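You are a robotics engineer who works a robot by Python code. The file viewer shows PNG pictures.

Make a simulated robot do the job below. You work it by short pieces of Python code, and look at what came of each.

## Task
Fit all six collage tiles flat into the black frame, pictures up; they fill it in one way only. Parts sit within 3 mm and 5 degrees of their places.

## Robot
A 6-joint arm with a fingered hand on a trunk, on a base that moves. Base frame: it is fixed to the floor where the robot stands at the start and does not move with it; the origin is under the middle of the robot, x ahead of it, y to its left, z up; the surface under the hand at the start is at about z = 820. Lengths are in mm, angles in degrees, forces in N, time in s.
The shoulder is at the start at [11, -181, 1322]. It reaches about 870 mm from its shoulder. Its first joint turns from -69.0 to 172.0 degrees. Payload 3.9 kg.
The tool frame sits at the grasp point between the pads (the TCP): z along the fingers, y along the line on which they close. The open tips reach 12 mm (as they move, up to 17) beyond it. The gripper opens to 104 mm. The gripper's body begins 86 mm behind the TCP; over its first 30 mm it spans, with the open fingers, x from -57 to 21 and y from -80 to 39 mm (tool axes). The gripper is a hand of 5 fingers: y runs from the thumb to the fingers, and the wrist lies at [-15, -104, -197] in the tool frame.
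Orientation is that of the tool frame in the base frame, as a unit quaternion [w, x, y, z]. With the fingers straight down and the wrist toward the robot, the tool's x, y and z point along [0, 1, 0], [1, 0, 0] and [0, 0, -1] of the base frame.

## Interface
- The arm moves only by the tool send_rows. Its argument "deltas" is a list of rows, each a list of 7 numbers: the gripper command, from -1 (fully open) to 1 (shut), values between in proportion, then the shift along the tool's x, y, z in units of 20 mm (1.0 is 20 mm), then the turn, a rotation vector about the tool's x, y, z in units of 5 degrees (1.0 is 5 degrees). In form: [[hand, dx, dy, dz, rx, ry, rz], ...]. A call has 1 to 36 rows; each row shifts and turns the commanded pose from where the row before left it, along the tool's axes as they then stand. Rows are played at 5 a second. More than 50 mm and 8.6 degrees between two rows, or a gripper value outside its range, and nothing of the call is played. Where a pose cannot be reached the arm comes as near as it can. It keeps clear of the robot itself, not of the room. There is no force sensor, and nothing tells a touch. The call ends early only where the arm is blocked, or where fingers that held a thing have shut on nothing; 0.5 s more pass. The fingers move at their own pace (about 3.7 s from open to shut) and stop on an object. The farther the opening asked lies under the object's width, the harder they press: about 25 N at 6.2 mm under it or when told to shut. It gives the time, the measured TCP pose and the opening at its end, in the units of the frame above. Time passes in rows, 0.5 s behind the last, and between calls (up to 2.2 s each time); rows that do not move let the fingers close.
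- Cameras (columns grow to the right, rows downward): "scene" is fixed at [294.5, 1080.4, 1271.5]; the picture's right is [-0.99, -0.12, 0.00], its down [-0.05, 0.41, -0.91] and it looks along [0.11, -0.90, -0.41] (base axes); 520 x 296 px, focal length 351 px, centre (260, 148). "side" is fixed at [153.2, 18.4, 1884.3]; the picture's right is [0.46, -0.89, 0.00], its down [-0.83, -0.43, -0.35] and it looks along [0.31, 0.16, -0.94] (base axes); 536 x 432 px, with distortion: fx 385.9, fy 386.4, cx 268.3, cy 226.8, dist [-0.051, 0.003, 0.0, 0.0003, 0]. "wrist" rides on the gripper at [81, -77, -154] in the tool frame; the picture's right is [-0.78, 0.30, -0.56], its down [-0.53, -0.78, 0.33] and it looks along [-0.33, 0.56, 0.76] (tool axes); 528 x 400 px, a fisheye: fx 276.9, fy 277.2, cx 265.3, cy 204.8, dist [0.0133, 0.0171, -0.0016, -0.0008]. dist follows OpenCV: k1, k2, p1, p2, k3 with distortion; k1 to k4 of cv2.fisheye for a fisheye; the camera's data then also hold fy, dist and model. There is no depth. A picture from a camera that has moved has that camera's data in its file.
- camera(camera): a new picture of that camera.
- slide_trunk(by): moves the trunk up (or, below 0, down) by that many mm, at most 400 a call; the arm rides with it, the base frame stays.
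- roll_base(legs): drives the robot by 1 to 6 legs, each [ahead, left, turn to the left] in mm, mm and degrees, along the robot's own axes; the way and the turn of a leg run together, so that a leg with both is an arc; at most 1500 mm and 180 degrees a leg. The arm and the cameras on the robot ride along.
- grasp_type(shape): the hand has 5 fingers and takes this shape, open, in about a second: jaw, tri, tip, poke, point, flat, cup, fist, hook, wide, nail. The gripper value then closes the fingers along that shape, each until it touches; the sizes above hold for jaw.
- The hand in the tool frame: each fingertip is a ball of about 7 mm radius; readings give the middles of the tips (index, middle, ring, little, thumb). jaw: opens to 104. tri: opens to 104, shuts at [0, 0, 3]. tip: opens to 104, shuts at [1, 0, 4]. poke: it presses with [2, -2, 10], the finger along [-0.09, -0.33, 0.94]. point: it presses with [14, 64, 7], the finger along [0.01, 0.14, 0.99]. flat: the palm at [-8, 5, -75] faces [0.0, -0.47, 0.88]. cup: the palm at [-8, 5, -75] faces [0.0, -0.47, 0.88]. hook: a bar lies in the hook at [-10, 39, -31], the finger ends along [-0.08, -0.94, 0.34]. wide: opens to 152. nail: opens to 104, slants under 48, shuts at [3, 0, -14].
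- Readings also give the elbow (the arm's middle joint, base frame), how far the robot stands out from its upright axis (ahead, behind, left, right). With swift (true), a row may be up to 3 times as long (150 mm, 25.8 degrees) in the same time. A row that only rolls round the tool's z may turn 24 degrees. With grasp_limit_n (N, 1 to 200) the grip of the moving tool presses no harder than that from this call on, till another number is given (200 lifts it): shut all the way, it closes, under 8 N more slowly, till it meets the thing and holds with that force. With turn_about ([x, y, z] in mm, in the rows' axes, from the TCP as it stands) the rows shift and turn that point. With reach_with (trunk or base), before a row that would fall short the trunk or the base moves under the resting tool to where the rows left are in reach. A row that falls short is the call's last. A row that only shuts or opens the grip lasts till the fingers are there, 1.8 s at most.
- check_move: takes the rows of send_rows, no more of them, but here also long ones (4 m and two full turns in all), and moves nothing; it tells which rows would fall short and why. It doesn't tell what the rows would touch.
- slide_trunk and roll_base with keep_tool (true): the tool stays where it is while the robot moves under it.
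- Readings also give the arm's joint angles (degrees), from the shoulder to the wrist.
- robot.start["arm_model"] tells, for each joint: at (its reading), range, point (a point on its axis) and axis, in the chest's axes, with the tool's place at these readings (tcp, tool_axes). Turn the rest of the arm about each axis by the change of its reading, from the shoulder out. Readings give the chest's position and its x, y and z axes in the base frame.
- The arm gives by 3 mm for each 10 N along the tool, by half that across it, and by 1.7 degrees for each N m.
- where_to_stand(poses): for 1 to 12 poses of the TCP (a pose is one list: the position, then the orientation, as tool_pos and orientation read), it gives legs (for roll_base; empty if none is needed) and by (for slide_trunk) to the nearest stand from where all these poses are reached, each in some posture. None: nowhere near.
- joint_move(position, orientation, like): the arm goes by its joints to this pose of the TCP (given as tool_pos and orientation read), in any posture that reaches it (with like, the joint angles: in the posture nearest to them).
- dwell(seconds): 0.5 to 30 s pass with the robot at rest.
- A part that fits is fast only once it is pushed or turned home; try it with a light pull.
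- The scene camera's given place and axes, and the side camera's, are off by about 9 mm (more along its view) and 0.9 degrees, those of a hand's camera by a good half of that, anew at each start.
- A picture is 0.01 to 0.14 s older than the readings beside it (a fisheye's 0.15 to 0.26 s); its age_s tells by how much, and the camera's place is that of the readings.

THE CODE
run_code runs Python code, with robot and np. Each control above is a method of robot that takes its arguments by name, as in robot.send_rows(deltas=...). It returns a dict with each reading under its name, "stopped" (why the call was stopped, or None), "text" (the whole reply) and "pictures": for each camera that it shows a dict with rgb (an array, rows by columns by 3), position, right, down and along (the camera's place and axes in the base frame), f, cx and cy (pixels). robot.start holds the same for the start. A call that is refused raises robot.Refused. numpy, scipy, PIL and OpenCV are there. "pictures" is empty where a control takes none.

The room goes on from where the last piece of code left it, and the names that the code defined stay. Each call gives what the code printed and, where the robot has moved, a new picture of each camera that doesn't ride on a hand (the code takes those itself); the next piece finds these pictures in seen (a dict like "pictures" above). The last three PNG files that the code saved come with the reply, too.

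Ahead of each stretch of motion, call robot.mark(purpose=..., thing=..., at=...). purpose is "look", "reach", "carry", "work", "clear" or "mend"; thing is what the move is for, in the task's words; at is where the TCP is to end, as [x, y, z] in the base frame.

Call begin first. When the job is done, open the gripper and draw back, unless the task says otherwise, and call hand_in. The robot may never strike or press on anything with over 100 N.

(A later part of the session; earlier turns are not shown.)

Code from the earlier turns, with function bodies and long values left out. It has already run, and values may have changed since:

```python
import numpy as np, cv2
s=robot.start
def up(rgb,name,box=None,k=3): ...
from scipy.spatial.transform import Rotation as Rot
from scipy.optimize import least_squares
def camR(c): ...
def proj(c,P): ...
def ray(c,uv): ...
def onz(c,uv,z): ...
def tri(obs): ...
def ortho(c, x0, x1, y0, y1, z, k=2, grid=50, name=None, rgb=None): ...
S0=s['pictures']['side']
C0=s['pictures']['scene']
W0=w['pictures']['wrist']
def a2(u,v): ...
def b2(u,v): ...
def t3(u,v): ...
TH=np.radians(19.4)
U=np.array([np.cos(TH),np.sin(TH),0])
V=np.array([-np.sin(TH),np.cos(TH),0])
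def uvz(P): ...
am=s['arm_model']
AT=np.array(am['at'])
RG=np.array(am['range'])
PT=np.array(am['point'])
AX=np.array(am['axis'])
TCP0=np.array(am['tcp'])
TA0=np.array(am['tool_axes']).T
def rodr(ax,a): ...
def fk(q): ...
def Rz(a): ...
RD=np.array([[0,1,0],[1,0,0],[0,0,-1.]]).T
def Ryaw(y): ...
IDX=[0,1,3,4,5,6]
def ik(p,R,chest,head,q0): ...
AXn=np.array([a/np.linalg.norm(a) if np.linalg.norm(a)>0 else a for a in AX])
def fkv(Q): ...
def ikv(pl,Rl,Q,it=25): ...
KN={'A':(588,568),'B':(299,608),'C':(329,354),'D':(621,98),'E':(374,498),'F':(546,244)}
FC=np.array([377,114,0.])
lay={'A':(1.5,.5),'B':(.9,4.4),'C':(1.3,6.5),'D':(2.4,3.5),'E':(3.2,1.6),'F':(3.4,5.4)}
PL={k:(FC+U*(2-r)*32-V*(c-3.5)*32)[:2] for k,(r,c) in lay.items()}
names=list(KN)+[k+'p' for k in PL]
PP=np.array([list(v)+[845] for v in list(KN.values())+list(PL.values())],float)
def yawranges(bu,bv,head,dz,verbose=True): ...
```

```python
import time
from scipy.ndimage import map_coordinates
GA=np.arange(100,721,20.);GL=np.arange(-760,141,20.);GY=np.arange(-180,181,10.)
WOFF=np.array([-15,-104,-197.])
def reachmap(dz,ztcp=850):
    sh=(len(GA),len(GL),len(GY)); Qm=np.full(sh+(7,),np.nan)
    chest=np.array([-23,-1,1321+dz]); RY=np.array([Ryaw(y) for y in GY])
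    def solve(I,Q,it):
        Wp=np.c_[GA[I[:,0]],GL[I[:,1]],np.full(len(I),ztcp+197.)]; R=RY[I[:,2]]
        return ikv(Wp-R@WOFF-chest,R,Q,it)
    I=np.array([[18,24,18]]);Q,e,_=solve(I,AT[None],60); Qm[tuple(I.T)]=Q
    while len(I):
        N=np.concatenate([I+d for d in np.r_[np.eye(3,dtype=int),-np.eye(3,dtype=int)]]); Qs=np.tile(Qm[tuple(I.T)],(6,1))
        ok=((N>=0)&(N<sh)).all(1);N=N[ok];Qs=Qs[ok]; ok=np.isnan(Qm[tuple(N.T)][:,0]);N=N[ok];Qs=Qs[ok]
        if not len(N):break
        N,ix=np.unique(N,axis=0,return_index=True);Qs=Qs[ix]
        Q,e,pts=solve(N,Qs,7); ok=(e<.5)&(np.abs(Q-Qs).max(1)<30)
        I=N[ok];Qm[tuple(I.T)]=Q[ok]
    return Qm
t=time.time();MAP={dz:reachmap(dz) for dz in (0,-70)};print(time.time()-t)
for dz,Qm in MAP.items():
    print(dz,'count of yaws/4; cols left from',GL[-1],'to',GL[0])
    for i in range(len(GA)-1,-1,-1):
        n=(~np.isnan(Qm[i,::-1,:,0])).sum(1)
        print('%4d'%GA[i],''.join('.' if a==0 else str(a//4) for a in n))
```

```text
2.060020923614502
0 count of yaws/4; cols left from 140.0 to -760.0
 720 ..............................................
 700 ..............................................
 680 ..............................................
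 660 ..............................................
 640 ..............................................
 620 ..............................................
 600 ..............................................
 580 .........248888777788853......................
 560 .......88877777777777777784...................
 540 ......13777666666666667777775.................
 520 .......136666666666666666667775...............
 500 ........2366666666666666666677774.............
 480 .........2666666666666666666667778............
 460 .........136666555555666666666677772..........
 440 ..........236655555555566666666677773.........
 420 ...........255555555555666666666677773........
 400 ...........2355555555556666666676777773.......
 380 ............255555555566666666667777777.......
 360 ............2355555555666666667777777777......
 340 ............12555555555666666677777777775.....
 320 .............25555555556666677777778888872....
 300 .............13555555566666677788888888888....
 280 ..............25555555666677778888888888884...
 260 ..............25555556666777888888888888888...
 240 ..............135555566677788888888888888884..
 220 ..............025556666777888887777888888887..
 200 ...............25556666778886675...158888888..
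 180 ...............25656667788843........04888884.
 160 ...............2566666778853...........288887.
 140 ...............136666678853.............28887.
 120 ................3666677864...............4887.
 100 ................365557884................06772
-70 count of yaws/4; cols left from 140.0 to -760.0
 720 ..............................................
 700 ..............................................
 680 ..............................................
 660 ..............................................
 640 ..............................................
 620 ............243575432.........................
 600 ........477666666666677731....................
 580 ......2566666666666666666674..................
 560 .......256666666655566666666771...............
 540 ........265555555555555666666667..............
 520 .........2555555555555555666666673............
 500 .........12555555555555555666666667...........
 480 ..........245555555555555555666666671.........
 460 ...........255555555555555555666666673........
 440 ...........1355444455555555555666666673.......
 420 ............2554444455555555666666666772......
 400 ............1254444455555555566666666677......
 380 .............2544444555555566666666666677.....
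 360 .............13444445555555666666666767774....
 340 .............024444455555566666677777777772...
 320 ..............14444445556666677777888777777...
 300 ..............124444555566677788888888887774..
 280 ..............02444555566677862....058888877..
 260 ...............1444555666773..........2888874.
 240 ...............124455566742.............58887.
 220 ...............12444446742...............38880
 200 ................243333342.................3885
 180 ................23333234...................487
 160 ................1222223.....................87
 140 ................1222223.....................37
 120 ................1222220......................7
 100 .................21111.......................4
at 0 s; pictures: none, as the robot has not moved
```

```python
def margin(Qm,dz):
    Q=Qm.reshape(-1,7);ok=~np.isnan(Q[:,0]);m=np.full(len(Q),-10.)
    q=Q[ok]; mm=np.minimum(q-RG[:,0],RG[:,1]-q)[:,IDX].min(1); mm=np.minimum(mm,(q[:,3]-22)); mm=np.minimum(mm,75-q[:,1]); mm=np.minimum(mm,-q[:,5]-10)
    m[ok]=mm; return m.reshape(Qm.shape[:3])
MAP[30]=reachmap(30)
MG={dz:margin(Qm,dz) for dz,Qm in MAP.items()}
YS=np.arange(-200,241,5.)
RYS=np.array([Ryaw(y) for y in YS])
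def marg(P,bu,bv,head,dz=0):
    b=U*bu+V*bv; W=((P[:,None,:]+(RYS@WOFF)[None])-b)@Rz(head)
    co=[(W[...,0]-GA[0])/20,(W[...,1]-GL[0])/20,np.broadcast_to((YS-head-GY[0])/10,W.shape[:2])]
    return map_coordinates(MG[dz],co,order=1,cval=-10)
DEL={'A':155,'B':90,'C':-85,'D':-75,'E':-125,'F':-35}
out=[]
for bu in (-5,-40,-80):
  for bv in range(0,751,25):
    for head in range(-30,86,5):
        M=marg(PP,bu,bv,head); r={}
        for i,k in enumerate(KN):
            best=(-10,None)
            for d in (DEL[k],DEL[k]-360*np.sign(DEL[k])):
                sft=int(d//5); idx=np.arange(len(YS)); ok=(idx+sft>=0)&(idx+sft<len(YS))
                mm=np.minimum(M[i,idx[ok]],M[i+6,idx[ok]+sft]); j=mm.argmax()
                if mm[j]>best[0]: best=(round(mm[j]),int(YS[idx[ok][j]]),int(d))
            if best[0]>=4: r[k]=best
        out.append(((bu,bv,head),r))
from collections import defaultdict
g=defaultdict(list)
for st,r in out:
    if r: g[''.join(r)].append((min(v[0] for v in r.values()),st,r))
for k,v in g.items():
    v.sort(key=lambda a:-a[0]); print(k,len(v)); [print('   ',a) for a in v[:3]]
```

```text
})
    (20, (-5, 125, 25), {'F': (20, 100, -35)})
CDF 86
    (21, (-80, 0, 55), {'C': (22, 135, -85), 'D': (21, 90, -75), 'F': (24, 40, -35)})
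    (20, (-40, 25, 55), {'C': (21, 125, -85), 'D': (22, 100, -75), 'F': (20, 30, -35)})
    (19, (-40, 0, 55), {'C': (19, 135, -85), 'D': (21, 110, -75), 'F': (19, 40, -35)})
BCDEF 109
    (15, (-40, 75, 65), {'B': (15, 95, 90), 'C': (21, 60, -85), 'D': (15, 110, -75), 'E': (19, 130, -125), 'F': (17, 10, -35)})
    (15, (-80, 150, 60), {'B': (15, 80, 90), 'C': (20, 40, -85), 'D': (16, 75, -75), 'E': (24, 110, -125), 'F': (20, 5, -35)})
    (14, (-80, 100, 65), {'B': (15, 85, 90), 'C': (22, 50, -85), 'D': (14, 85, -75), 'E': (25, 115, -125), 'F': (19, 10, -35)})
CDEF 137
    (24, (-5, 350, 35), {'C': (24, 35, -85), 'D': (24, 30, -75), 'E': (24, 90, -125), 'F': (24, -25, -35)})
    (23, (-40, 225, 45), {'C': (24, 60, -85), 'D': (26, 50, -75), 'E': (23, 110, -125), 'F': (23, 0, -35)})
    (23, (-40, 250, 45), {'C': (23, 45, -85), 'D': (25, 50, -75), 'E': (25, 100, -125), 'F': (23, -5, -35)})
DF 12
    (9, (-5, 125, 30), {'D': (9, 85, -75), 'F': (19, 40, -35)})
    (8, (-5, 25, 40), {'D': (8, 115, -75), 'F': (16, 120, -35)})
    (8, (-5, 75, 35), {'D': (8, 100, -75), 'F': (17, 115, -35)})
E 252
    (39, (-5, 675, 15), {'E': (39, 60, -125)})
    (37, (-5, 700, 10), {'E': (37, 60, -125)})
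    (37, (-5, 700, 15), {'E': (37, 60, -125)})
DEF 10
    (14, (-80, 25, 80), {'D': (14, -65, 285), 'E': (22, 125, -125), 'F': (16, 15, -35)})
    (10, (-80, 0, 85), {'D': (10, -55, 285), 'E': (20, 125, -125), 'F': (14, 15, -35)})
    (10, (-80, 50, 80), {'D': (10, -50, 285), 'E': (20, 120, -125), 'F': (12, 5, -35)})
AE 30
    (16, (-5, 125, 75), {'A': (16, 50, 155), 'E': (16, 100, -125)})
    (14, (-5, 100, 80), {'A': (14, 60, 155), 'E': (16, 105, -125)})
    (14, (-5, 175, 70), {'A': (14, 50, 155), 'E': (16, 95, -125)})
ADEF 2
    (5, (-5, 150, 70), {'A': (13, 45, 155), 'D': (5, -50, 285), 'E': (17, 100, -125), 'F': (7, -25, -35)})
    (4, (-5, 100, 75), {'A': (4, 45, 155), 'D': (5, -55, 285), 'E': (18, 100, -125), 'F': (5, -20, -35)})
BDEF 9
    (11, (-40, 150, 65), {'B': (11, 120, 90), 'D': (11, -75, 285), 'E': (20, 100, -125), 'F': (13, -10, -35)})
    (11, (-80, 125, 70), {'B': (12, 120, 90), 'D': (11, -70, 285), 'E': (21, 115, -125), 'F': (13, -10, -35)})
    (10, (-5, 150, 65), {'B': (10, 135, 90), 'D': (11, -65, 285), 'E': (19, 100, -125), 'F': (12, -10, -35)})
ABDEF 2
    (7, (-5, 175, 65), {'A': (10, 40, 155), 'B': (7, 145, 90), 'D': (10, -55, 285), 'E': (17, 95, -125), 'F': (9, -30, -35)})
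    (4, (-5, 200, 60), {'A': (4, 40, 155), 'B': (9, 125, 90), 'D': (10, -65, 285), 'E': (18, 95, -125), 'F': (10, -20, -35)})
ADE 1
    (5, (-5, 200, 65), {'A': (16, 40, 155), 'D': (5, -45, 285), 'E': (16, 90, -125)})
ABDE 6
    (9, (-5, 225, 60), {'A': (13, 35, 155), 'B': (9, 140, 90), 'D': (10, -50, 285), 'E': (17, 90, -125)})
    (9, (-5, 325, 50), {'A': (11, 25, 155), 'B': (9, 90, 90), 'D': (12, 5, -75), 'E': (18, 85, -125)})
    (8, (-5, 250, 55), {'A': (8, 30, 155), 'B': (10, 115, 90), 'D': (12, -70, 285), 'E': (18, 90, -125)})
ABE 4
    (9, (-5, 375, 50), {'A': (11, 25, 155), 'B': (9, 90, 90), 'E': (16, 65, -125)})
    (6, (-5, 400, 50), {'A': (11, 35, 155), 'B': (9, 100, 90), 'E': (6, 50, -125)})
    (5, (-5, 575, 45), {'A': (9, 0, 155), 'B': (5, 150, -270), 'E': (6, -70, 235)})
CF 29
    (15, (-80, 275, 20), {'C': (15, 110, -85), 'F': (15, 20, -35)})
    (14, (-5, 400, 5), {'C': (14, 85, -85), 'F': (17, 10, -35)})
    (14, (-80, 225, 25), {'C': (14, 115, -85), 'F': (24, 35, -35)})
ABCDE 4
    (11, (-5, 400, 45), {'A': (12, 15, 155), 'B': (11, 60, 90), 'C': (12, -30, -85), 'D': (12, -20, -75), 'E': (20, 70, -125)})
    (8, (-5, 375, 45), {'A': (8, 15, 155), 'B': (11, 70, 90), 'C': (13, -30, -85), 'D': (16, 5, -75), 'E': (20, 80, -125)})
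    (5, (-5, 425, 45), {'A': (12, 10, 155), 'B': (11, 50, 90), 'C': (13, -40, -85), 'D': (5, -30, -75), 'E': (15, 55, -125)})
CEF 83
    (27, (-40, 450, 25), {'C': (36, 35, -85), 'E': (27, 95, -125), 'F': (27, -10, -35)})
    (27, (-80, 325, 40), {'C': (29, 35, -85), 'E': (30, 100, -125), 'F': (27, -15, -35)})
    (27, (-80, 350, 35), {'C': (32, 45, -85), 'E': (27, 105, -125), 'F': (30, -10, -35)})
BCDE 14
    (12, (-40, 300, 50), {'B': (12, 70, 90), 'C': (13, -10, -85), 'D': (17, 20, -75), 'E': (21, 90, -125)})
    (12, (-40, 325, 50), {'B': (12, 70, 90), 'C': (12, -15, -85), 'D': (16, 15, -75), 'E': (22, 85, -125)})
    (12, (-80, 275, 55), {'B': (12, 70, 90), 'C': (14, -10, -85), 'D': (16, 20, -75), 'E': (23, 100, -125)})
A 4
    (8, (-5, 375, 55), {'A': (8, 60, 155)})
    (7, (-5, 400, 55), {'A': (7, 70, 155)})
    (6, (-40, 350, 60), {'A': (6, 50, 155)})
C 47
    (17, (-80, 425, 5), {'C': (17, 95, -85)})
    (16, (-5, 500, -5), {'C': (16, 80, -85)})
    (16, (-80, 375, 10), {'C': (16, 100, -85)})
BCEF 54
    (10, (-40, 450, 30), {'B': (10, 145, -270), 'C': (33, 15, -85), 'E': (31, 85, -125), 'F': (26, -30, -35)})
    (10, (-40, 475, 30), {'B': (10, 150, -270), 'C': (32, 5, -85), 'E': (33, 80, -125), 'F': (22, -30, -35)})
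    (9, (-5, 600, 30), {'B': (9, -80, 90), 'C': (20, 25, -85), 'E': (22, 40, -125), 'F': (10, -30, -35)})
ABC 13
    (11, (-5, 550, 45), {'A': (11, 0, 155), 'B': (11, 140, -270), 'C': (14, -20, -85)})
    (10, (-5, 500, 45), {'A': (11, 10, 155), 'B': (10, 135, -270), 'C': (15, -35, -85)})
    (10, (-5, 525, 45), {'A': (10, 5, 155), 'B': (12, 135, -270), 'C': (14, -35, -85)})
B 13
    (10, (-80, 350, 60), {'B': (10, 85, 90)})
    (10, (-80, 500, 60), {'B': (10, 150, -270)})
    (10, (-80, 525, 60), {'B': (10, 155, -270)})
ABCDEF 1
    (4, (-5, 450, 40), {'A': (4, 10, 155), 'B': (5, 30, 90), 'C': (18, -15, -85), 'D': (9, -20, -75), 'E': (21, 65, -125), 'F': (6, -85, -35)})
ABCE 1
    (6, (-5, 450, 45), {'A': (12, 10, 155), 'B': (10, 30, 90), 'C': (15, -40, -85), 'E': (6, -20, 235)})
CE 67
    (31, (-80, 500, 25), {'C': (32, 55, -85), 'E': (31, 80, -125)})
    (30, (-80, 500, 30), {'C': (30, 35, -85), 'E': (35, 80, -125)})
    (29, (-40, 525, 20), {'C': (33, 50, -85), 'E': (29, 80, -125)})
ABCEF 4
    (5, (-5, 475, 40), {'A': (5, 10, 155), 'B': (5, 140, -270), 'C': (19, -25, -85), 'E': (15, 45, -125), 'F': (5, -85, -35)})
    (4, (-5, 500, 40), {'A': (5, 10, 155), 'B': (8, 130, -270), 'C': (20, -25, -85), 'E': (13, 30, -125), 'F': (4, -85, -35)})
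    (4, (-5, 525, 40), {'A': (6, 5, 155), 'B': (9, 135, -270), 'C': (20, -25, -85), 'E': (9, -70, 235), 'F': (4, -80, -35)})
AB 6
    (8, (-5, 575, 50), {'A': (8, 5, 155), 'B': (11, 150, -270)})
    (8, (-40, 400, 55), {'A': (8, 35, 155), 'B': (9, 85, 90)})
    (8, (-40, 550, 55), {'A': (8, 10, 155), 'B': (12, 150, -270)})
BCE 40
    (12, (-80, 550, 35), {'B': (12, -75, 90), 'C': (21, 45, -85), 'E': (26, 60, -125)})
    (12, (-80, 575, 35), {'B': (14, -75, 90), 'C': (12, 45, -85), 'E': (26, 50, -125)})
    (11, (-40, 600, 30), {'B': (11, -80, 90), 'C': (12, 50, -85), 'E': (26, 50, -125)})
BE 24
    (12, (-80, 600, 35), {'B': (12, -85, 90), 'E': (25, 45, -125)})
    (10, (-40, 625, 30), {'B': (10, -85, 90), 'E': (26, 45, -125)})
    (10, (-80, 300, 60), {'B': (10, 100, 90), 'E': (18, 80, -125)})
BEF 1
    (4, (-5, 625, 35), {'B': (5, -80, 90), 'E': (16, 15, -125), 'F': (4, -35, -35)})
EF 3
    (10, (-40, 25, 85), {'E': (19, 120, -125), 'F': (10, 0, -35)})
    (9, (-40, 75, 80), {'E': (18, 115, -125), 'F': (9, -10, -35)})
    (5, (-40, 50, 85), {'E': (17, 120, -125), 'F': (5, -15, -35)})
BDE 12
    (11, (-80, 250, 60), {'B': (11, 90, 90), 'D': (11, 15, -75), 'E': (22, 95, -125)})
    (10, (-40, 300, 55), {'B': (10, 100, 90), 'D': (11, 5, -75), 'E': (19, 90, -125)})
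    (10, (-80, 275, 60), {'B': (10, 90, 90), 'D': (10, 5, -75), 'E': (20, 95, -125)})
BC 10
    (13, (-40, 500, 50), {'B': (13, 140, -270), 'C': (14, -30, -85)})
    (13, (-80, 450, 55), {'B': (14, 145, -270), 'C': (13, -30, -85)})
    (12, (-40, 475, 50), {'B': (12, 140, -270), 'C': (15, -40, -85)})
DE 1
    (6, (-80, 125, 75), {'D': (6, -45, 285), 'E': (19, 110, -125)})
at 0 s; pictures: none, as the robot has not moved
```

```python
for key in ('CDEF','BCDEF'):
    for a in g[key]:
        r=a[2]
        if min(r[k][0] for k in 'CDEF')>=21: print(a[1],{k:r[k] for k in r})
def q2R(q): return Rot.from_quat([q[1],q[2],q[3],q[0]]).as_matrix()
def R2q(R): q=Rot.from_matrix(R).as_quat(); return [q[3],q[0],q[1],q[2]]
def rows_between(p0,R0,poses,grips):
    rows=[]
    for (p,R),gr in zip(poses,grips):
        rows.append([float(gr)]+list(map(float,R0.T@(np.asarray(p)-p0)/20))+list(map(float,np.degrees(Rot.from_matrix(R0.T@R).as_rotvec())/5))); p0=np.asarray(p,float);R0=R
    return rows
cur=s
def emu(stand,plist):
    bu,bv,head=stand; b=U*bu+V*bv; bx,by,bh=cur['robot x, y, heading']
    T=Rz(bh-head); poses=[(T@(np.asarray(p,float)-b)+np.array([bx,by,0]),T@Ryaw(y)) for p,y in plist]
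    r=robot.check_move(deltas=rows_between(np.array(cur['tool_pos']),q2R(cur['orientation']),poses,[0]*len(poses)))
    return r['text']
def P3(xy,z): return np.array([xy[0],xy[1],z],float)
st=(-40,200,48)
for k,y in dict(F=10,D=50,C=60,E=110).items():
    print(k,emu(st,[(P3(KN[k],900),y),(P3(KN[k],840),y),(P3(KN[k],900),y),(P3(PL[k],900),y+DEL[k]),(P3(PL[k],843),y+DEL[k])]))
```

```text
(-5, 350, 35) {'C': (24, 35, -85), 'D': (24, 30, -75), 'E': (24, 90, -125), 'F': (24, -25, -35)}
(-40, 225, 45) {'C': (24, 60, -85), 'D': (26, 50, -75), 'E': (23, 110, -125), 'F': (23, 0, -35)}
(-40, 250, 45) {'C': (23, 45, -85), 'D': (25, 50, -75), 'E': (25, 100, -125), 'F': (23, -5, -35)}
(-40, 275, 40) {'C': (25, 55, -85), 'D': (26, 40, -75), 'E': (23, 110, -125), 'F': (27, -5, -35)}
(-40, 300, 40) {'C': (25, 40, -85), 'D': (23, 35, -75), 'E': (25, 100, -125), 'F': (26, -10, -35)}
(-5, 325, 35) {'C': (24, 45, -85), 'D': (27, 35, -75), 'E': (22, 105, -125), 'F': (27, -15, -35)}
(-80, 200, 45) {'C': (27, 75, -85), 'D': (26, 45, -75), 'E': (22, 105, -125), 'F': (27, 10, -35)}
(-5, 275, 40) {'C': (21, 50, -85), 'D': (25, 40, -75), 'E': (21, 105, -125), 'F': (23, -10, -35)}
(-5, 300, 40) {'C': (21, 40, -85), 'D': (25, 35, -75), 'E': (23, 90, -125), 'F': (23, -15, -35)}
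(-5, 375, 35) {'C': (25, 20, -85), 'D': (22, 20, -75), 'E': (25, 85, -125), 'F': (21, -30, -35)}
(-40, 200, 45) {'C': (23, 75, -85), 'D': (27, 50, -75), 'E': (21, 125, -125), 'F': (23, 0, -35)}
(-40, 250, 40) {'C': (25, 65, -85), 'D': (29, 45, -75), 'E': (21, 120, -125), 'F': (26, -5, -35)}
(-40, 300, 35) {'C': (27, 60, -85), 'D': (21, 30, -75), 'E': (21, 115, -125), 'F': (30, 0, -35)}
(-40, 325, 40) {'C': (25, 30, -85), 'D': (21, 25, -75), 'E': (26, 95, -125), 'F': (23, -20, -35)}
(-80, 150, 55) {'B': (10, 75, 90), 'C': (26, 60, -85), 'D': (22, 65, -75), 'E': (26, 110, -125), 'F': (22, 10, -35)}
(-80, 250, 50) {'B': (10, 65, 90), 'C': (22, 30, -85), 'D': (21, 35, -75), 'E': (26, 105, -125), 'F': (22, -15, -35)}
(-80, 225, 50) {'B': (8, 65, 90), 'C': (24, 40, -85), 'D': (23, 45, -75), 'E': (27, 105, -125), 'F': (26, -5, -35)}
(-80, 125, 55) {'B': (7, 75, 90), 'C': (26, 70, -85), 'D': (24, 65, -75), 'E': (22, 110, -125), 'F': (23, 10, -35)}
(-80, 200, 50) {'B': (7, 70, 90), 'C': (25, 55, -85), 'D': (25, 50, -75), 'E': (28, 105, -125), 'F': (25, 5, -35)}
(-40, 200, 50) {'B': (6, 80, 90), 'C': (22, 55, -85), 'D': (21, 70, -75), 'E': (25, 100, -125), 'F': (21, -5, -35)}
(-80, 175, 50) {'B': (6, 70, 90), 'C': (26, 65, -85), 'D': (26, 50, -75), 'E': (25, 105, -125), 'F': (25, 5, -35)}
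(-40, 275, 45) {'B': (5, 70, 90), 'C': (22, 35, -85), 'D': (24, 40, -75), 'E': (24, 95, -125), 'F': (23, -15, -35)}
(-80, 150, 50) {'B': (5, 70, 90), 'C': (27, 80, -85), 'D': (28, 55, -75), 'E': (21, 105, -125), 'F': (25, 10, -35)}
(-40, 175, 50) {'B': (4, 80, 90), 'C': (22, 65, -85), 'D': (22, 45, -75), 'E': (22, 115, -125), 'F': (21, 0, -35)}
(-80, 225, 45) {'B': (4, 65, 90), 'C': (27, 60, -85), 'D': (23, 40, -75), 'E': (25, 105, -125), 'F': (28, 0, -35)}
F every row is in reach
fingertips at the last pose, as now bent (base frame): [[227.0, -485.0, 842.0], [211.0, -491.0, 841.0], [194.0, -496.0, 845.0], [179.0, -498.0, 864.0], [186.0, -375.0, 843.0]]
D would fall short: row 4 (row 4: the arm can't take that pose from this posture; short by 152.0 mm and 45.0 degrees; another posture of the arm reaches the last pose; with reach_with the robot looks for a place from which the rows are in reach)
fingertips at the last pose, as now bent (base frame): [[284.0, -447.0, 842.0], [268.0, -453.0, 841.0], [252.0, -458.0, 845.0], [237.0, -460.0, 864.0], [244.0, -337.0, 843.0]]
C would fall short: row 1, 2, 3, 4 (row 1: the arm would meet the robot's body; short by 6.0 mm and 0.0 degrees; another posture of the arm reaches the last pose; with reach_with the robot looks for a place from which the rows are in reach)
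fingertips at the last pose, as now bent (base frame): [[269.0, -548.0, 842.0], [253.0, -554.0, 841.0], [237.0, -559.0, 845.0], [222.0, -561.0, 864.0], [229.0, -438.0, 843.0]]
E would fall short: row 4, 5 (row 4: the arm would meet the robot's body; short by 165.0 mm and 60.0 degrees; another posture of the arm reaches the last pose; with reach_with the robot looks for a place from which the rows are in reach)
fingertips at the last pose, as now bent (base frame): [[299.0, -376.0, 842.0], [285.0, -385.0, 841.0], [269.0, -393.0, 845.0], [255.0, -398.0, 864.0], [241.0, -275.0, 843.0]]
at 0 s; pictures: scene, side
```

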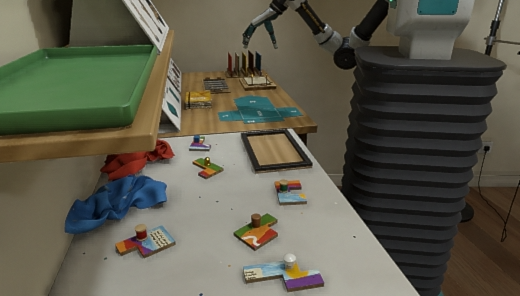

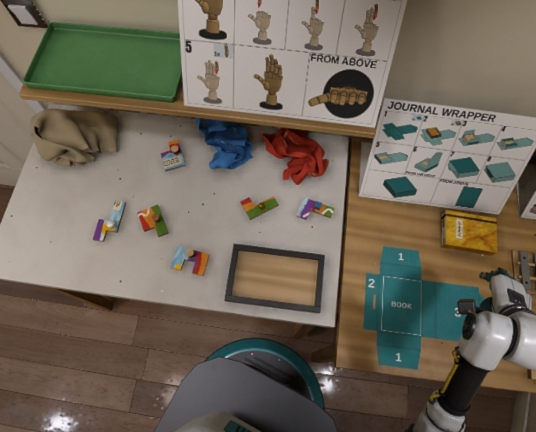

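```python
def bodyclear(pts,dz=0):
    P=pts+np.array([-23,-1,1321+dz]); 
    segs=[(P[:,2],P[:,3]),(P[:,3],P[:,4]),(P[:,4],P[:,5])]
    X=np.concatenate([(a[:,None]+(b-a)[:,None]*np.linspace(0.2,1,5)[None,:,None]) for a,b in segs],1)
    r=90; qx=np.maximum(X[...,0]-(155-r),0); qy=np.maximum(np.abs(X[...,1])-(175-r),0)
    dh=np.hypot(qx,qy)-r; dv=np.maximum(X[...,2]-(1095+dz),0)
    return np.hypot(np.maximum(dh,0),dv).min(1)
def linpath(wps,step=40,dang=8):
    out=[]
    for (p0,y0),(p1,y1) in zip(wps[:-1],wps[1:]):
        n=int(max(1,np.ceil(np.linalg.norm(p1-p0)/step),np.ceil(abs(y1-y0)/dang)))
        out+=[(p0+(p1-p0)*i/n,y0+(y1-y0)*i/n) for i in range(1,n+1)]
    return out
rng=np.random.default_rng(0)
Qm=MAP[0]; I=np.argwhere(MG[0]>5); Q=Qm[tuple(I.T)]; p,R,pts,_=fkv(Q); bc=bodyclear(pts)
sel=rng.choice(np.where((bc<110)&(bc>30))[0],30); sel=sel[np.argsort(bc[sel])]
t=time.time()
for j in sel:
    P=p[j]+np.array([-23,-1,1321]); y=GY[I[j,2]]
    txt=emu((0,0,0),linpath([(np.array([485,-306,1065.]),0),(np.array([560,-306,900.]),0),(P,y)],40,8))
    print(round(bc[j]),P.round(),y,Q[j].round(),(pts[j,3]+[-23,-1,1321]).round(),txt.split('\n')[0][:110])
print(time.time()-t)
```

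```text
31 [ 589. -255.  850.] -40.0 [ 27.  -4.   0.  64. -30. -64.  48.] [ 195. -156. 1044.] every row is in reach
32 [ 525. -343.  850.] -60.0 [ 20.   4.   0.  74. -29. -75.  62.] [ 159. -200. 1023.] every row is in reach
34 [ 535. -184.  850.] -90.0 [ 33. -16.   0.  50. -49. -91. 102.] [ 215.  -90. 1072.] would fall short: row 14, 15, 16, 17 (row 14: the arm would meet the robot's body; short by 12.0 mm and 7.0 de
45 [ 225. -263.  850.] -10.0 [-44.   8.   0. 134.  -5. -55.  19.] [-188. -226. 1065.] every row is in reach
47 [ 570. -293.  850.] -70.0 [ 32.  -3.   0.  55. -39. -77.  77.] [ 216. -161. 1057.] every row is in reach
48 [ 553. -300.  850.] -80.0 [ 32.  -3.   0.  55. -39. -82.  85.] [ 216. -161. 1058.] every row is in reach
52 [ 533. -360.  850.] -80.0 [ 28.   3.   0.  61. -33. -82.  81.] [ 198. -199. 1046.] every row is in reach
56 [ 629. -175.  850.] -40.0 [ 37. -11.   0.  46. -40. -60.  58.] [ 235. -114. 1081.] every row is in reach
56 [ 605. -183.  850.] -60.0 [ 37. -13.   0.  43. -47. -71.  78.] [ 236. -105. 1084.] every row is in reach
66 [ 643. -241.  850.] -20.0 [ 36.  -2.   0.  51. -17. -53.  27.] [ 236. -168. 1074.] every row is in reach
66 [ 578. -370.  850.] -50.0 [ 29.   7.   0.  60. -22. -65.  53.] [ 201. -222. 1050.] every row is in reach
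69 [ 537. -325.  850.] -100.0 [ 37.  -1.   0.  47. -37. -91. 102.] [ 238. -174. 1075.] every row is in reach
71 [ 167. -160.  850.] 100.0 [ -29.   16.    0.  136.   52. -101.  -79.] [-115. -268. 1030.] every row is in reach
74 [643. -75. 850.] 30.0 [ 41. -10.   0.  48.   9. -56. -28.] [ 252. -121. 1096.] every row is in reach
74 [ 583. -255.  850.] 30.0 [ 28.  10.   0.  70.  30. -68. -36.] [ 197. -239. 1050.] every row is in reach
75 [ 264. -265.  850.] 0.0 [-37.  15.   0. 132.   5. -57.  12.] [-151. -267. 1049.] every row is in reach
78 [ 630. -122.  850.] 40.0 [ 40.  -4.   0.  52.  22. -64. -43.] [ 253. -158. 1090.] every row is in reach
79 [ 563. -381.  850.] -20.0 [ 22.  15.   0.  73.   4. -59.  18.] [ 163. -268. 1038.] every row is in reach
80 [ 465. -343.  850.] -10.0 [  2.  19.   0.  99.  10. -65.  14.] [  55. -285. 1010.] every row is in reach
86 [ 425. -449.  850.] -130.0 [  27.   15.    0.   61.  -19. -108.  118.] [ 187. -263. 1051.] every row is in reach
90 [ 538. -450.  850.] -50.0 [ 23.  18.   0.  67. -11. -65.  49.] [ 167. -280. 1044.] every row is in reach
91 [ 375. -464.  850.] -90.0 [  2.  22.   0.  92. -15. -94.  88.] [  58. -303. 1017.] every row is in reach
95 [ 513. -480.  850.] -80.0 [ 28.  17.   0.  58. -21. -76.  77.] [ 189. -276. 1056.] every row is in reach
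96 [ 469. -435.  850.] -40.0 [  6.  23.   0.  89.  -1. -67.  44.] [  78. -309. 1023.] every row is in reach
97 [ 198. -319.  850.] -30.0 [-50.  19.   0. 131. -18. -55.  54.] [-205. -285. 1098.] every row is in reach
97 [ 404. -325.  850.] 0.0 [-11.  24.   0. 112.  18. -63.  10.] [ -11. -313. 1020.] every row is in reach
99 [ 399. -503.  850.] -110.0 [ 15.  23.   0.  74. -14. -99. 101.] [ 125. -307. 1036.] every row is in reach
99 [ 159. -403.  850.] -110.0 [ -34.   22.    0.  124.  -14. -107.  117.] [-129. -302. 1050.] every row is in reach
103 [ 461. -478.  850.] -120.0 [ 33.  16.   0.  50. -21. -97. 109.] [ 213. -270. 1071.] every row is in reach
107 [ 601. -117.  850.] 70.0 [ 47.  -1.   0.  42.  35. -77. -74.] [ 277. -174. 1117.] every row is in reach
2.4162724018096924
at 0 s; pictures: scene, side
```

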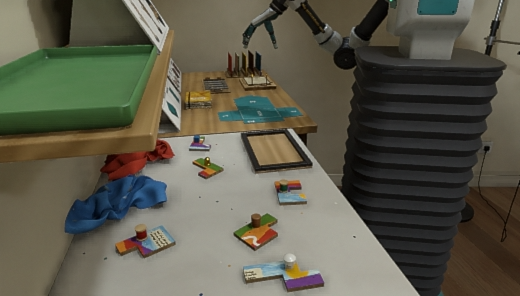

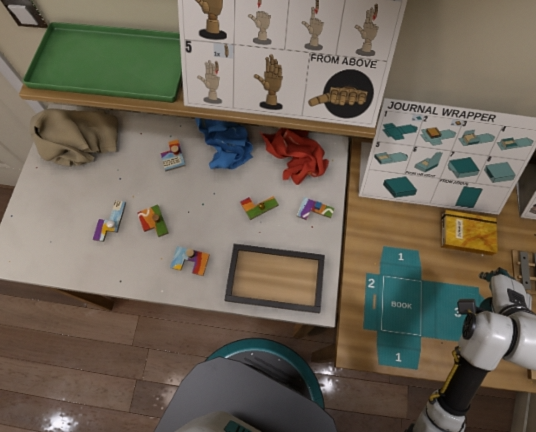

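```python
def margin2(Qm,dz):
    m=margin(Qm,dz).ravel(); Q=Qm.reshape(-1,7); ok=~np.isnan(Q[:,0])
    bc=bodyclear(fkv(Q[ok])[2],dz); m[ok]=np.minimum(m[ok],(bc-30)/1.5); return np.maximum(m,-10).reshape(Qm.shape[:3])
MAP[8]=reachmap(8);MAP[-50]=reachmap(-50)
MG['c']=np.minimum(margin2(MAP[8],8),margin2(MAP[-50],-50))
out=[];MM={}
for bu in (-5,-40,-80,-120,-160):
  for bv in range(0,751,25):
    for head in range(-30,101,5):
        M=marg(PP,bu,bv,head,'c'); r={}; MM[bu,bv,head]=M
        for i,k in enumerate(KN):
            d=DEL[k]
            sft=int(d//5); idx=np.arange(len(YS)); ok=(idx+sft>=0)&(idx+sft<len(YS))
            mm=np.minimum(M[i,idx[ok]],M[i+6,idx[ok]+sft]); 
            if k=='D': mm=np.where(YS[idx[ok]]%90==5,mm,-10)
            j=mm.argmax()
            if mm[j]>=4: r[k]=(round(mm[j]),int(YS[idx[ok][j]]))
        out.append(((bu,bv,head),r))
import itertools
for n in (1,2,3,4,5,6):
  for sub in itertools.combinations('ABCDEF',n):
    v=[(min(r[k][0] for k in sub),st,{k:r[k] for k in sub}) for st,r in out if all(k in r for k in sub)]
    if v and (n>=3 or 'A' in sub or 'B' in sub or 'D' in sub):
        v.sort(key=lambda a:-a[0]); print(''.join(sub),len(v)); [print('   ',a) for a in v[:2]]
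```

```text
A 8
    (7, (-5, 225, 60), {'A': (7, 40)})
    (6, (-5, 175, 65), {'A': (6, 45)})
B 79
    (12, (-120, 200, 55), {'B': (12, 60)})
    (11, (-120, 150, 60), {'B': (11, 70)})
D 35
    (14, (-80, 0, 65), {'D': (14, 95)})
    (13, (-80, 25, 60), {'D': (13, 95)})
AE 4
    (7, (-5, 225, 60), {'A': (7, 40), 'E': (7, 90)})
    (5, (-5, 275, 55), {'A': (5, 35), 'E': (7, 90)})
BC 23
    (10, (-160, 275, 50), {'B': (10, 20), 'C': (18, 30)})
    (9, (-160, 200, 60), {'B': (11, 55), 'C': (9, 10)})
BD 3
    (8, (-40, 100, 60), {'B': (9, 90), 'D': (8, 95)})
    (6, (-40, 75, 60), {'B': (6, 90), 'D': (9, 95)})
BE 61
    (12, (-120, 200, 55), {'B': (12, 60), 'E': (18, 110)})
    (11, (-120, 150, 60), {'B': (11, 70), 'E': (16, 110)})
BF 32
    (10, (-120, 175, 55), {'B': (10, 65), 'F': (11, -5)})
    (9, (-40, 100, 60), {'B': (9, 90), 'F': (9, 5)})
CD 3
    (7, (-5, 375, 25), {'C': (9, 75), 'D': (7, 5)})
    (4, (-5, 400, 30), {'C': (9, 40), 'D': (4, 5)})
DE 12
    (10, (-5, 400, 35), {'D': (10, 5), 'E': (10, 90)})
    (8, (-5, 375, 40), {'D': (8, 5), 'E': (12, 85)})
DF 30
    (12, (-80, 25, 60), {'D': (13, 95), 'F': (12, 40)})
    (12, (-80, 25, 65), {'D': (12, 95), 'F': (13, 20)})
BCE 23
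    (10, (-160, 275, 50), {'B': (10, 20), 'C': (18, 30), 'E': (15, 90)})
    (9, (-160, 200, 60), {'B': (11, 55), 'C': (9, 10), 'E': (13, 100)})
BCF 9
    (8, (-120, 250, 50), {'B': (8, 55), 'C': (8, 35), 'F': (11, -25)})
    (7, (-120, 200, 50), {'B': (7, 55), 'C': (7, 60), 'F': (19, 0)})
BDF 3
    (8, (-40, 100, 60), {'B': (9, 90), 'D': (8, 95), 'F': (9, 5)})
    (6, (-40, 75, 60), {'B': (6, 90), 'D': (9, 95), 'F': (10, 5)})
BEF 19
    (10, (-120, 175, 55), {'B': (10, 65), 'E': (15, 105), 'F': (11, -5)})
    (9, (-120, 225, 50), {'B': (9, 55), 'E': (18, 105), 'F': (13, -10)})
CDE 3
    (7, (-5, 375, 25), {'C': (9, 75), 'D': (7, 5), 'E': (10, 115)})
    (4, (-5, 400, 30), {'C': (9, 40), 'D': (4, 5), 'E': (12, 110)})
CDF 3
    (7, (-5, 375, 25), {'C': (9, 75), 'D': (7, 5), 'F': (24, -15)})
    (4, (-5, 400, 30), {'C': (9, 40), 'D': (4, 5), 'F': (12, -40)})
CEF 111
    (21, (-40, 450, 25), {'C': (27, 45), 'E': (21, 95), 'F': (21, -20)})
    (21, (-80, 375, 30), {'C': (21, 65), 'E': (24, 100), 'F': (22, -5)})
DEF 7
    (7, (-5, 350, 25), {'D': (7, 5), 'E': (11, 115), 'F': (23, 0)})
    (7, (-5, 375, 25), {'D': (7, 5), 'E': (10, 115), 'F': (24, -15)})
BCEF 9
    (8, (-120, 250, 50), {'B': (8, 55), 'C': (8, 35), 'E': (21, 105), 'F': (11, -25)})
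    (7, (-120, 200, 50), {'B': (7, 55), 'C': (7, 60), 'E': (13, 100), 'F': (19, 0)})
CDEF 3
    (7, (-5, 375, 25), {'C': (9, 75), 'D': (7, 5), 'E': (10, 115), 'F': (24, -15)})
    (4, (-5, 400, 30), {'C': (9, 40), 'D': (4, 5), 'E': (12, 110), 'F': (12, -40)})
at 0 s; pictures: none, as the robot has not moved
```

```python
STS=list(MM); MA=np.array([MM[s_] for s_ in STS]); SA=np.array(STS,float)
def both(k):
    i='ABCDEF'.index(k); sft=DEL[k]//5; pl=np.full_like(MA[:,0],-10); idx=np.arange(len(YS)); ok=(idx+sft>=0)&(idx+sft<len(YS))
    pl[:,idx[ok]]=MA[:,i+6,idx[ok]+sft]; pk=MA[:,i].copy()
    if k=='D': pk[:,YS%90!=5]=-10
    return pk,pl
PK={k:both(k) for k in 'ABCDEF'}; SS={k:np.minimum(*PK[k]).max(1) for k in PK}
def dist(i,j): d=SA[i]-SA[j]; return np.hypot(d[...,0],d[...,1])+5*np.abs(d[...,2])
pk,pl=PK['A']
print('A pick best margin by yaw',[(int(y),round(pk[:,j].max()),STS[pk[:,j].argmax()]) for j,y in enumerate(YS) if pk[:,j].max()>5 and y%10==0])
for before,after in [('','BCE'),('','B'),('','BE'),('','BC'),('E','BC'),('E','B'),('B',''),('','')]:
    res=[]
    for j,y in enumerate(YS):
        m1=np.min([pk[:,j]]+[SS[k] for k in before],0); m2=np.min([pl[:,j]]+[SS[k] for k in after],0)
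        for a in np.argsort(-m1)[:8]:
            for b in np.argsort(-m2)[:8]:
                res.append((min(m1[a],m2[b],14)-dist(a,b)/100,round(m1[a]),round(m2[b]),int(y),STS[a],STS[b]))
    res.sort(key=lambda a:-a[0]); print(before,'|',after); [print('   ',r[1:]) for r in res[:3]]
```

```text
A pick best margin by yaw [(-70, 11, (-5, 475, 85)), (-60, 18, (-5, 475, 80)), (-50, 21, (-5, 500, 75)), (-40, 25, (-5, 500, 70)), (-30, 30, (-5, 475, 70)), (-20, 32, (-5, 425, 70)), (-10, 35, (-5, 400, 70)), (0, 37, (-5, 375, 70)), (10, 38, (-5, 325, 70)), (20, 38, (-5, 375, 65)), (30, 38, (-5, 350, 65)), (40, 37, (-5, 350, 65)), (50, 36, (-5, 275, 70)), (60, 34, (-5, 275, 70)), (70, 30, (-5, 275, 70)), (80, 25, (-5, 200, 80)), (90, 18, (-5, 250, 80)), (100, 8, (-5, 225, 90))]
 | BCE
    (31, 10, -15, (-5, 375, 70), (-160, 275, 50))
    (35, 9, 0, (-5, 300, 75), (-160, 200, 60))
    (34, 9, -5, (-5, 400, 65), (-160, 225, 55))
 | B
    (34, 12, -5, (-5, 275, 80), (-120, 200, 55))
    (35, 12, -5, (-5, 325, 75), (-120, 200, 55))
    (34, 12, -5, (-5, 400, 65), (-120, 200, 55))
 | BE
    (34, 12, -5, (-5, 275, 80), (-120, 200, 55))
    (35, 12, -5, (-5, 325, 75), (-120, 200, 55))
    (34, 12, -5, (-5, 400, 65), (-120, 200, 55))
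 | BC
    (31, 10, -15, (-5, 375, 70), (-160, 275, 50))
    (35, 9, 0, (-5, 300, 75), (-160, 200, 60))
    (34, 9, -5, (-5, 400, 65), (-160, 225, 55))
E | BC
    (6, 5, 10, (-5, 300, 55), (-120, 275, 55))
    (5, 6, 5, (-5, 225, 65), (-160, 225, 60))
    (5, 5, 10, (-5, 225, 65), (-160, 225, 60))
E | B
    (7, 8, 20, (-5, 200, 65), (-80, 100, 65))
    (7, 7, 20, (-5, 200, 65), (-120, 150, 65))
    (7, 8, 20, (-5, 200, 65), (-40, 75, 65))
B | 
    (-2, 9, 45, (-5, 225, 55), (-5, 125, 70))
    (-2, 10, 45, (-5, 225, 55), (-5, 75, 75))
    (-3, 11, 40, (-5, 225, 55), (-5, 75, 75))
 | 
    (37, 16, 25, (-5, 250, 75), (-5, 75, 70))
    (37, 14, 30, (-5, 250, 75), (-40, 50, 75))
    (36, 14, 35, (-5, 250, 75), (-5, 50, 75))
at 0 s; pictures: none, as the robot has not moved
```

```python
print('disc',onz(C0,t3(1400,640),0), 'side floor corners',[onz(S0,np.array(a),0).round() for a in [(0,431),(150,431),(340,431),(535,431)]])
def dp(thr,umin):
    ix=np.where((SA[:,0]>=umin))[0]
    useful=np.zeros(len(ix),bool)
    for k in PK: useful|=(PK[k][0][ix].max(1)>=thr)|(PK[k][1][ix].max(1)>=thr)
    ix=ix[useful]
    D=dist(ix[:,None],ix[None,:]).astype(np.float32); D=np.where(D>0,D+400,0).astype(np.float32)
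    T={k:np.where(((PK[k][0][ix]>=thr).astype(np.float32)@(PK[k][1][ix]>=thr).astype(np.float32).T)>0,D,np.float32(1e6)) for k in PK}
    d0=SA[ix]-[-5,0,0]; c={frozenset():(np.hypot(d0[:,0],d0[:,1])+5*np.abs(d0[:,2])+400).astype(np.float32)}; back={}
    for n in range(6):
        for S in [S for S in c if len(S)==n]:
            m=c[S][:,None]+D; a0=m.argmin(0); ca=m.min(0)
            for k in PK:
                if k in S: continue
                m=ca[:,None]+T[k]; a=m.argmin(0); cb=m.min(0); S2=S|{k}
                if S2 not in c: c[S2]=np.full(len(ix),1e7,np.float32); back[S2]=[None]*len(ix)
                for b in np.where(cb<c[S2])[0]: back[S2][b]=(k,a[b],a0[a[b]])
                c[S2]=np.minimum(c[S2],cb)
    S=frozenset(PK); b=c[S].argmin(); print('thr',thr,'umin',umin,'cost',c[S][b]); seq=[]
    while S:
        k,a,a0=back[S][b]; mm=np.minimum(PK[k][0][ix[a]],PK[k][1][ix[b]]); seq.append((k,STS[ix[a]],STS[ix[b]],int(YS[mm.argmax()]),round(mm.max()))); S=S-{k}; b=a0
    [print('  ',x) for x in seq[::-1]]
for thr,um in [(7,-40),(10,-40),(10,-80),(13,-80)]: dp(thr,um)
```

```text
disc [-751.67040477 -887.55959641    0.        ] side floor corners [array([-648.,  967.,    0.]), array([-318.,  365.,    0.]), array([  69., -381.,    0.]), array([  456., -1176.,     0.])]
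thr 7 umin -40 cost 1893.0116
   ('A', (-5, 150, 75), (-40, 125, 60), 15, 8)
   ('B', (-40, 125, 60), (-40, 125, 60), 100, 7)
   ('E', (-40, 125, 60), (-40, 125, 60), 145, 7)
   ('C', (-40, 125, 60), (-40, 125, 50), 80, 7)
   ('D', (-40, 125, 50), (-40, 125, 50), 95, 10)
   ('F', (-40, 125, 50), (-40, 125, 50), 10, 12)
thr 10 umin -40 cost 2596.2354
   ('B', (-40, 75, 70), (-40, 125, 50), 65, 12)
   ('D', (-40, 125, 50), (-40, 125, 50), 95, 10)
   ('F', (-40, 125, 50), (-40, 125, 50), 10, 12)
   ('A', (-5, 375, 55), (-40, 425, 40), -10, 11)
   ('C', (-40, 425, 40), (-40, 425, 40), -10, 12)
   ('E', (-40, 425, 40), (-40, 425, 40), 65, 10)
thr 10 umin -80 cost 2014.0312
   ('A', (-5, 275, 60), (-80, 175, 55), 5, 10)
   ('B', (-80, 175, 55), (-80, 175, 55), 75, 10)
   ('E', (-80, 175, 55), (-80, 175, 55), 120, 14)
   ('C', (-80, 175, 55), (-40, 125, 50), 70, 16)
   ('D', (-40, 125, 50), (-40, 125, 50), 95, 10)
   ('F', (-40, 125, 50), (-40, 125, 50), 10, 12)
thr 13 umin -80 cost 2461.599
   ('C', (-80, 50, 45), (-80, 50, 45), 135, 14)
   ('F', (-80, 50, 45), (-80, 50, 45), 90, 13)
   ('A', (-5, 225, 65), (-80, 150, 65), 20, 15)
   ('E', (-80, 150, 65), (-80, 150, 65), 110, 13)
   ('B', (-80, 150, 65), (-80, 0, 65), 80, 13)
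   ('D', (-80, 0, 65), (-80, 0, 65), 95, 14)
at 0 s; pictures: none, as the robot has not moved
```

```python
def emu_path(st,wps):
    bu,bv,head=st; b=U*bu+V*bv
    p0=b+Rz(head)@np.array([485,-306,1065.]); p1=b+Rz(head)@np.array([520,-350,920.])
    path=linpath([(p0,head),(p1,head)]+wps,70,14)
    return len(path),emu(st,path)[:200].split('\n')[0]
def pp(k,y): return [(P3(KN[k],895),y),(P3(KN[k],840),y),(P3(KN[k],890),y),(P3(PL[k],890),y+DEL[k]),(P3(PL[k],843),y+DEL[k])]
for st,k,y in [((-40,125,50),'F',10),((-40,125,50),'F',30),((-40,125,50),'D',95),((-80,175,55),'B',75),((-80,175,55),'E',120),((-80,200,50),'C',60),((-100,225,52),'C',45),((-100,225,52),'B',60),((-100,225,52),'E',105)]:
    print(st,k,y,emu_path(st,pp(k,y)))
print(emu_path((-5,275,60),pp('A',5)[:2]))
print(emu_path((-80,175,55),pp('A',5)[3:]))
print(emu_path((-100,225,52),pp('A',0)[3:]))
```

```text
(-40, 125, 50) F 10 (13, 'every row is in reach')
(-40, 125, 50) F 30 (12, 'every row is in reach')
(-40, 125, 50) D 95 (16, 'every row is in reach')
(-80, 175, 55) B 75 (19, 'every row is in reach')
(-80, 175, 55) E 120 (20, 'every row is in reach')
(-80, 200, 50) C 60 (15, "would fall short: row 14 (row 14: the arm can't take that pose from this posture; short by 26.0 mm and 6.0 degrees; another posture of the arm reaches the last pose; with reach_with the robot looks fo")
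(-100, 225, 52) C 45 (15, "would fall short: row 14 (row 14: the arm can't take that pose from this posture; short by 31.0 mm and 8.0 degrees; another posture of the arm reaches the last pose; with reach_with the robot looks fo")
(-100, 225, 52) B 60 (18, 'every row is in reach')
(-100, 225, 52) E 105 (19, 'every row is in reach')
(8, 'every row is in reach')
(12, 'every row is in reach')
(12, 'every row is in reach')
at 0 s; pictures: scene, side
```

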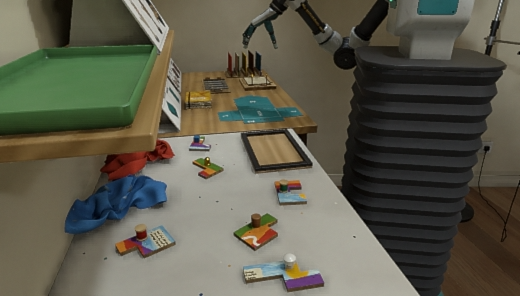

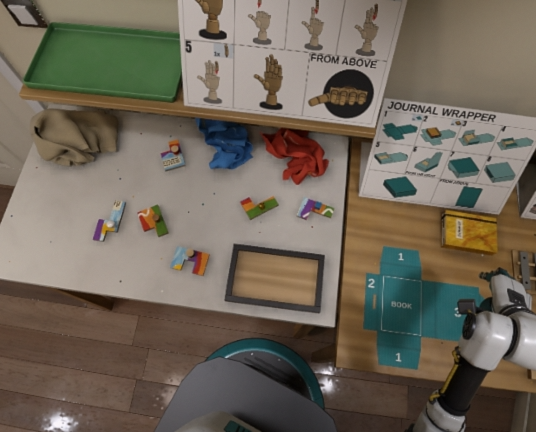

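```python
def best_for(st,ks,key='c'):
    M=marg(PP,*st,key); r={}
    for k in ks:
        i='ABCDEF'.index(k); sft=DEL[k]//5; idx=np.arange(len(YS)); ok=(idx+sft>=0)&(idx+sft<len(YS))
        mm=np.minimum(M[i,idx[ok]],M[i+6,idx[ok]+sft])
        if k=='D': mm=np.where(YS[idx[ok]]%90==5,mm,-10)
        j=mm.argmax(); r[k]=(round(mm[j],1),int(YS[idx[ok][j]]))
    return r
MAP[33]=reachmap(33);MAP[-20]=reachmap(-20)
MG['h']=np.minimum(margin2(MAP[33],33),margin2(MAP[-20],-20))
for key in 'ch':
  for ks in ('CDF','CDEF','DF'):
    res=[]
    for bu in (-5,-25,-45,-65,-85):
        for bv in range(-100,451,15):
            for head in range(20,71,2):
                r=best_for((bu,bv,head),ks,key); res.append((min(v[0] for v in r.values()),(bu,bv,head),r))
    res.sort(key=lambda a:-a[0]); print(key,ks); [print('  ',a[1],{k:(float(v[0]),v[1]) for k,v in a[2].items()}) for a in res[:4]]
```

```text
c CDF
   (-85, -25, 66) {'C': (7.1, 105), 'D': (7.4, 95), 'F': (10.8, 50)}
   (-5, 380, 26) {'C': (11.1, 65), 'D': (6.9, 5), 'F': (22.4, -15)}
   (-5, 395, 30) {'C': (9.9, 40), 'D': (6.6, 5), 'F': (13.5, -35)}
   (-5, 365, 24) {'C': (6.5, 90), 'D': (7.6, 5), 'F': (24.1, -5)}
c CDEF
   (-5, 380, 26) {'C': (11.1, 65), 'D': (6.9, 5), 'E': (9.8, 115), 'F': (22.4, -15)}
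   (-5, 395, 30) {'C': (9.9, 40), 'D': (6.6, 5), 'E': (10.4, 110), 'F': (13.5, -35)}
   (-5, 365, 24) {'C': (6.5, 90), 'D': (7.6, 5), 'E': (10.9, 115), 'F': (24.1, -5)}
   (-5, 380, 28) {'C': (8.7, 55), 'D': (5.9, 5), 'E': (9.7, 115), 'F': (19.5, -25)}
c DF
   (-85, 20, 64) {'D': (14.4, 95), 'F': (13.0, 25)}
   (-85, 35, 62) {'D': (12.6, 95), 'F': (13.8, 20)}
   (-65, 80, 56) {'D': (13.1, 95), 'F': (12.5, 15)}
   (-65, 80, 58) {'D': (12.3, 95), 'F': (12.4, 15)}
h CDF
   (-85, -10, 66) {'C': (11.9, 110), 'D': (13.0, 95), 'F': (16.0, 45)}
   (-85, -25, 70) {'C': (11.8, 100), 'D': (14.1, 95), 'F': (16.2, 40)}
   (-85, -25, 68) {'C': (13.5, 110), 'D': (11.7, 95), 'F': (16.2, 45)}
   (-85, -10, 70) {'C': (10.9, 95), 'D': (12.0, 95), 'F': (17.1, 25)}
h CDEF
   (-5, 380, 34) {'C': (10.0, 40), 'D': (9.7, 5), 'E': (13.6, 115), 'F': (15.8, -40)}
   (-5, 350, 28) {'C': (9.6, 85), 'D': (9.8, 5), 'E': (12.8, 120), 'F': (25.1, -5)}
   (-5, 395, 36) {'C': (9.5, 25), 'D': (9.5, 5), 'E': (16.3, 105), 'F': (11.9, -60)}
   (-5, 365, 30) {'C': (11.1, 65), 'D': (9.4, 5), 'E': (12.6, 120), 'F': (25.1, -20)}
h DF
   (-85, -10, 68) {'D': (15.5, 95), 'F': (16.8, 35)}
   (-45, 95, 56) {'D': (15.5, 95), 'F': (15.1, 20)}
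   (-65, 35, 64) {'D': (15.4, 95), 'F': (14.8, 30)}
   (-65, 50, 60) {'D': (14.8, 95), 'F': (15.3, 30)}
at 0 s; pictures: none, as the robot has not moved
```

```python
LOG=[]; SH=[]
def show(r):
    global cur
    cur=r; LOG.append(r); R=q2R(r['orientation'])
    print('t',r['clock'],'pos',r['tool_pos'],'yaw %.2f'%np.degrees(np.arctan2(R[1,1],R[0,1])),'zaxis',R[:,2].round(4),'w',r['gripper_width'],'stopped',r['stopped'],'base',r['robot x, y, heading'],'q',r['joint angles'],'chestz',r['chest position'][2])
def snap(tag,name='w.png',k=3):
    r=robot.camera(camera='wrist'); c=r['pictures']['wrist']; SH.append(dict(tag=tag,cam=c,r=cur)); 
    if name: up(c['rgb'],name,None,k)
    print('snap',len(SH)-1,tag,c['position']); return c
def leg_to(bu,bv,head):
    bx,by,bh=cur['robot x, y, heading']; d=Rz(-bh)@(U*bu+V*bv-np.array([bx,by,0])); th=np.radians(head-bh)
    if abs(th)>1e-4: d=Rz(-np.degrees(th)/2)@d*(th/2)/np.sin(th/2)
    return [float(d[0]),float(d[1]),float(head-bh)]
SH.append(dict(tag='start',cam=W0,r=s))
robot.mark(purpose='reach',thing='green L collage tile',at=[546,244,842])
r=robot.grasp_type(shape='tri'); show(r); print(r['fingertips'])
lg=leg_to(-60,85,55); print(lg)
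r=robot.roll_base(legs=[lg]); show(r); print(r['text'])
snap('arrive')
```

```text
t 0.9 pos [481.4, -309.2, 1065.0] yaw 0.00 zaxis [-0.0042  0.0014 -1.    ] w 102.1 stopped None base [-4.3, -3.1, 0.1] q [21.6, 22.4, 0.0, 119.9, 22.0, -102.2, 11.2] chestz 1321.1
[[9.5, 58.2, 3.2], [-9.1, 59.3, 4.2], [-25.3, -6.9, -49.8], [-35.8, -9.1, -56.5], [-0.2, -58.6, 1.8]]
[-43.752394077119895, 97.07841834417151, 54.9]
t 3.8 pos [454.3, 272.2, 1065.1] yaw 53.89 zaxis [-0.0038  0.0012 -1.    ] w 102.1 stopped None base [-78.3, 68.5, 53.6] q [21.6, 22.5, 0.0, 119.9, 22.1, -102.2, 11.2] chestz 1321.7
clock: 3.8
tool_pos: [454.3, 272.2, 1065.1]
orientation: [-0.002, 0.31, 0.951, 0.0]
gripper_width: 102.1
shape: tri
fingertips: [[9.5, 58.2, 3.2], [-9.1, 59.3, 4.2], [-24.5, -6.7, -54.7], [-36.7, -8.8, -61.9], [0.1, -60.2, 1.6]]
joint angles: [21.6, 22.5, 0.0, 119.9, 22.1, -102.2, 11.2]
elbow: [261.2, 3.5, 1047.8]
trunk travel left (down, up): [-424.0, 33.0]
robot x, y, heading: [-78.3, 68.5, 53.6]
stands out: [558.0, 304.0, 297.0, 378.0]
chest position: [-92.6, 40.1, 1321.7]
chest axes: [[0.59, 0.8074, -0.0045], [-0.8074, 0.5901, 0.0031], [0.0052, 0.0018, 1.0]]
snap 1 arrive [ 342.3  257.6 1219.7]
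at 4 s; pictures: scene, side, w.png
```

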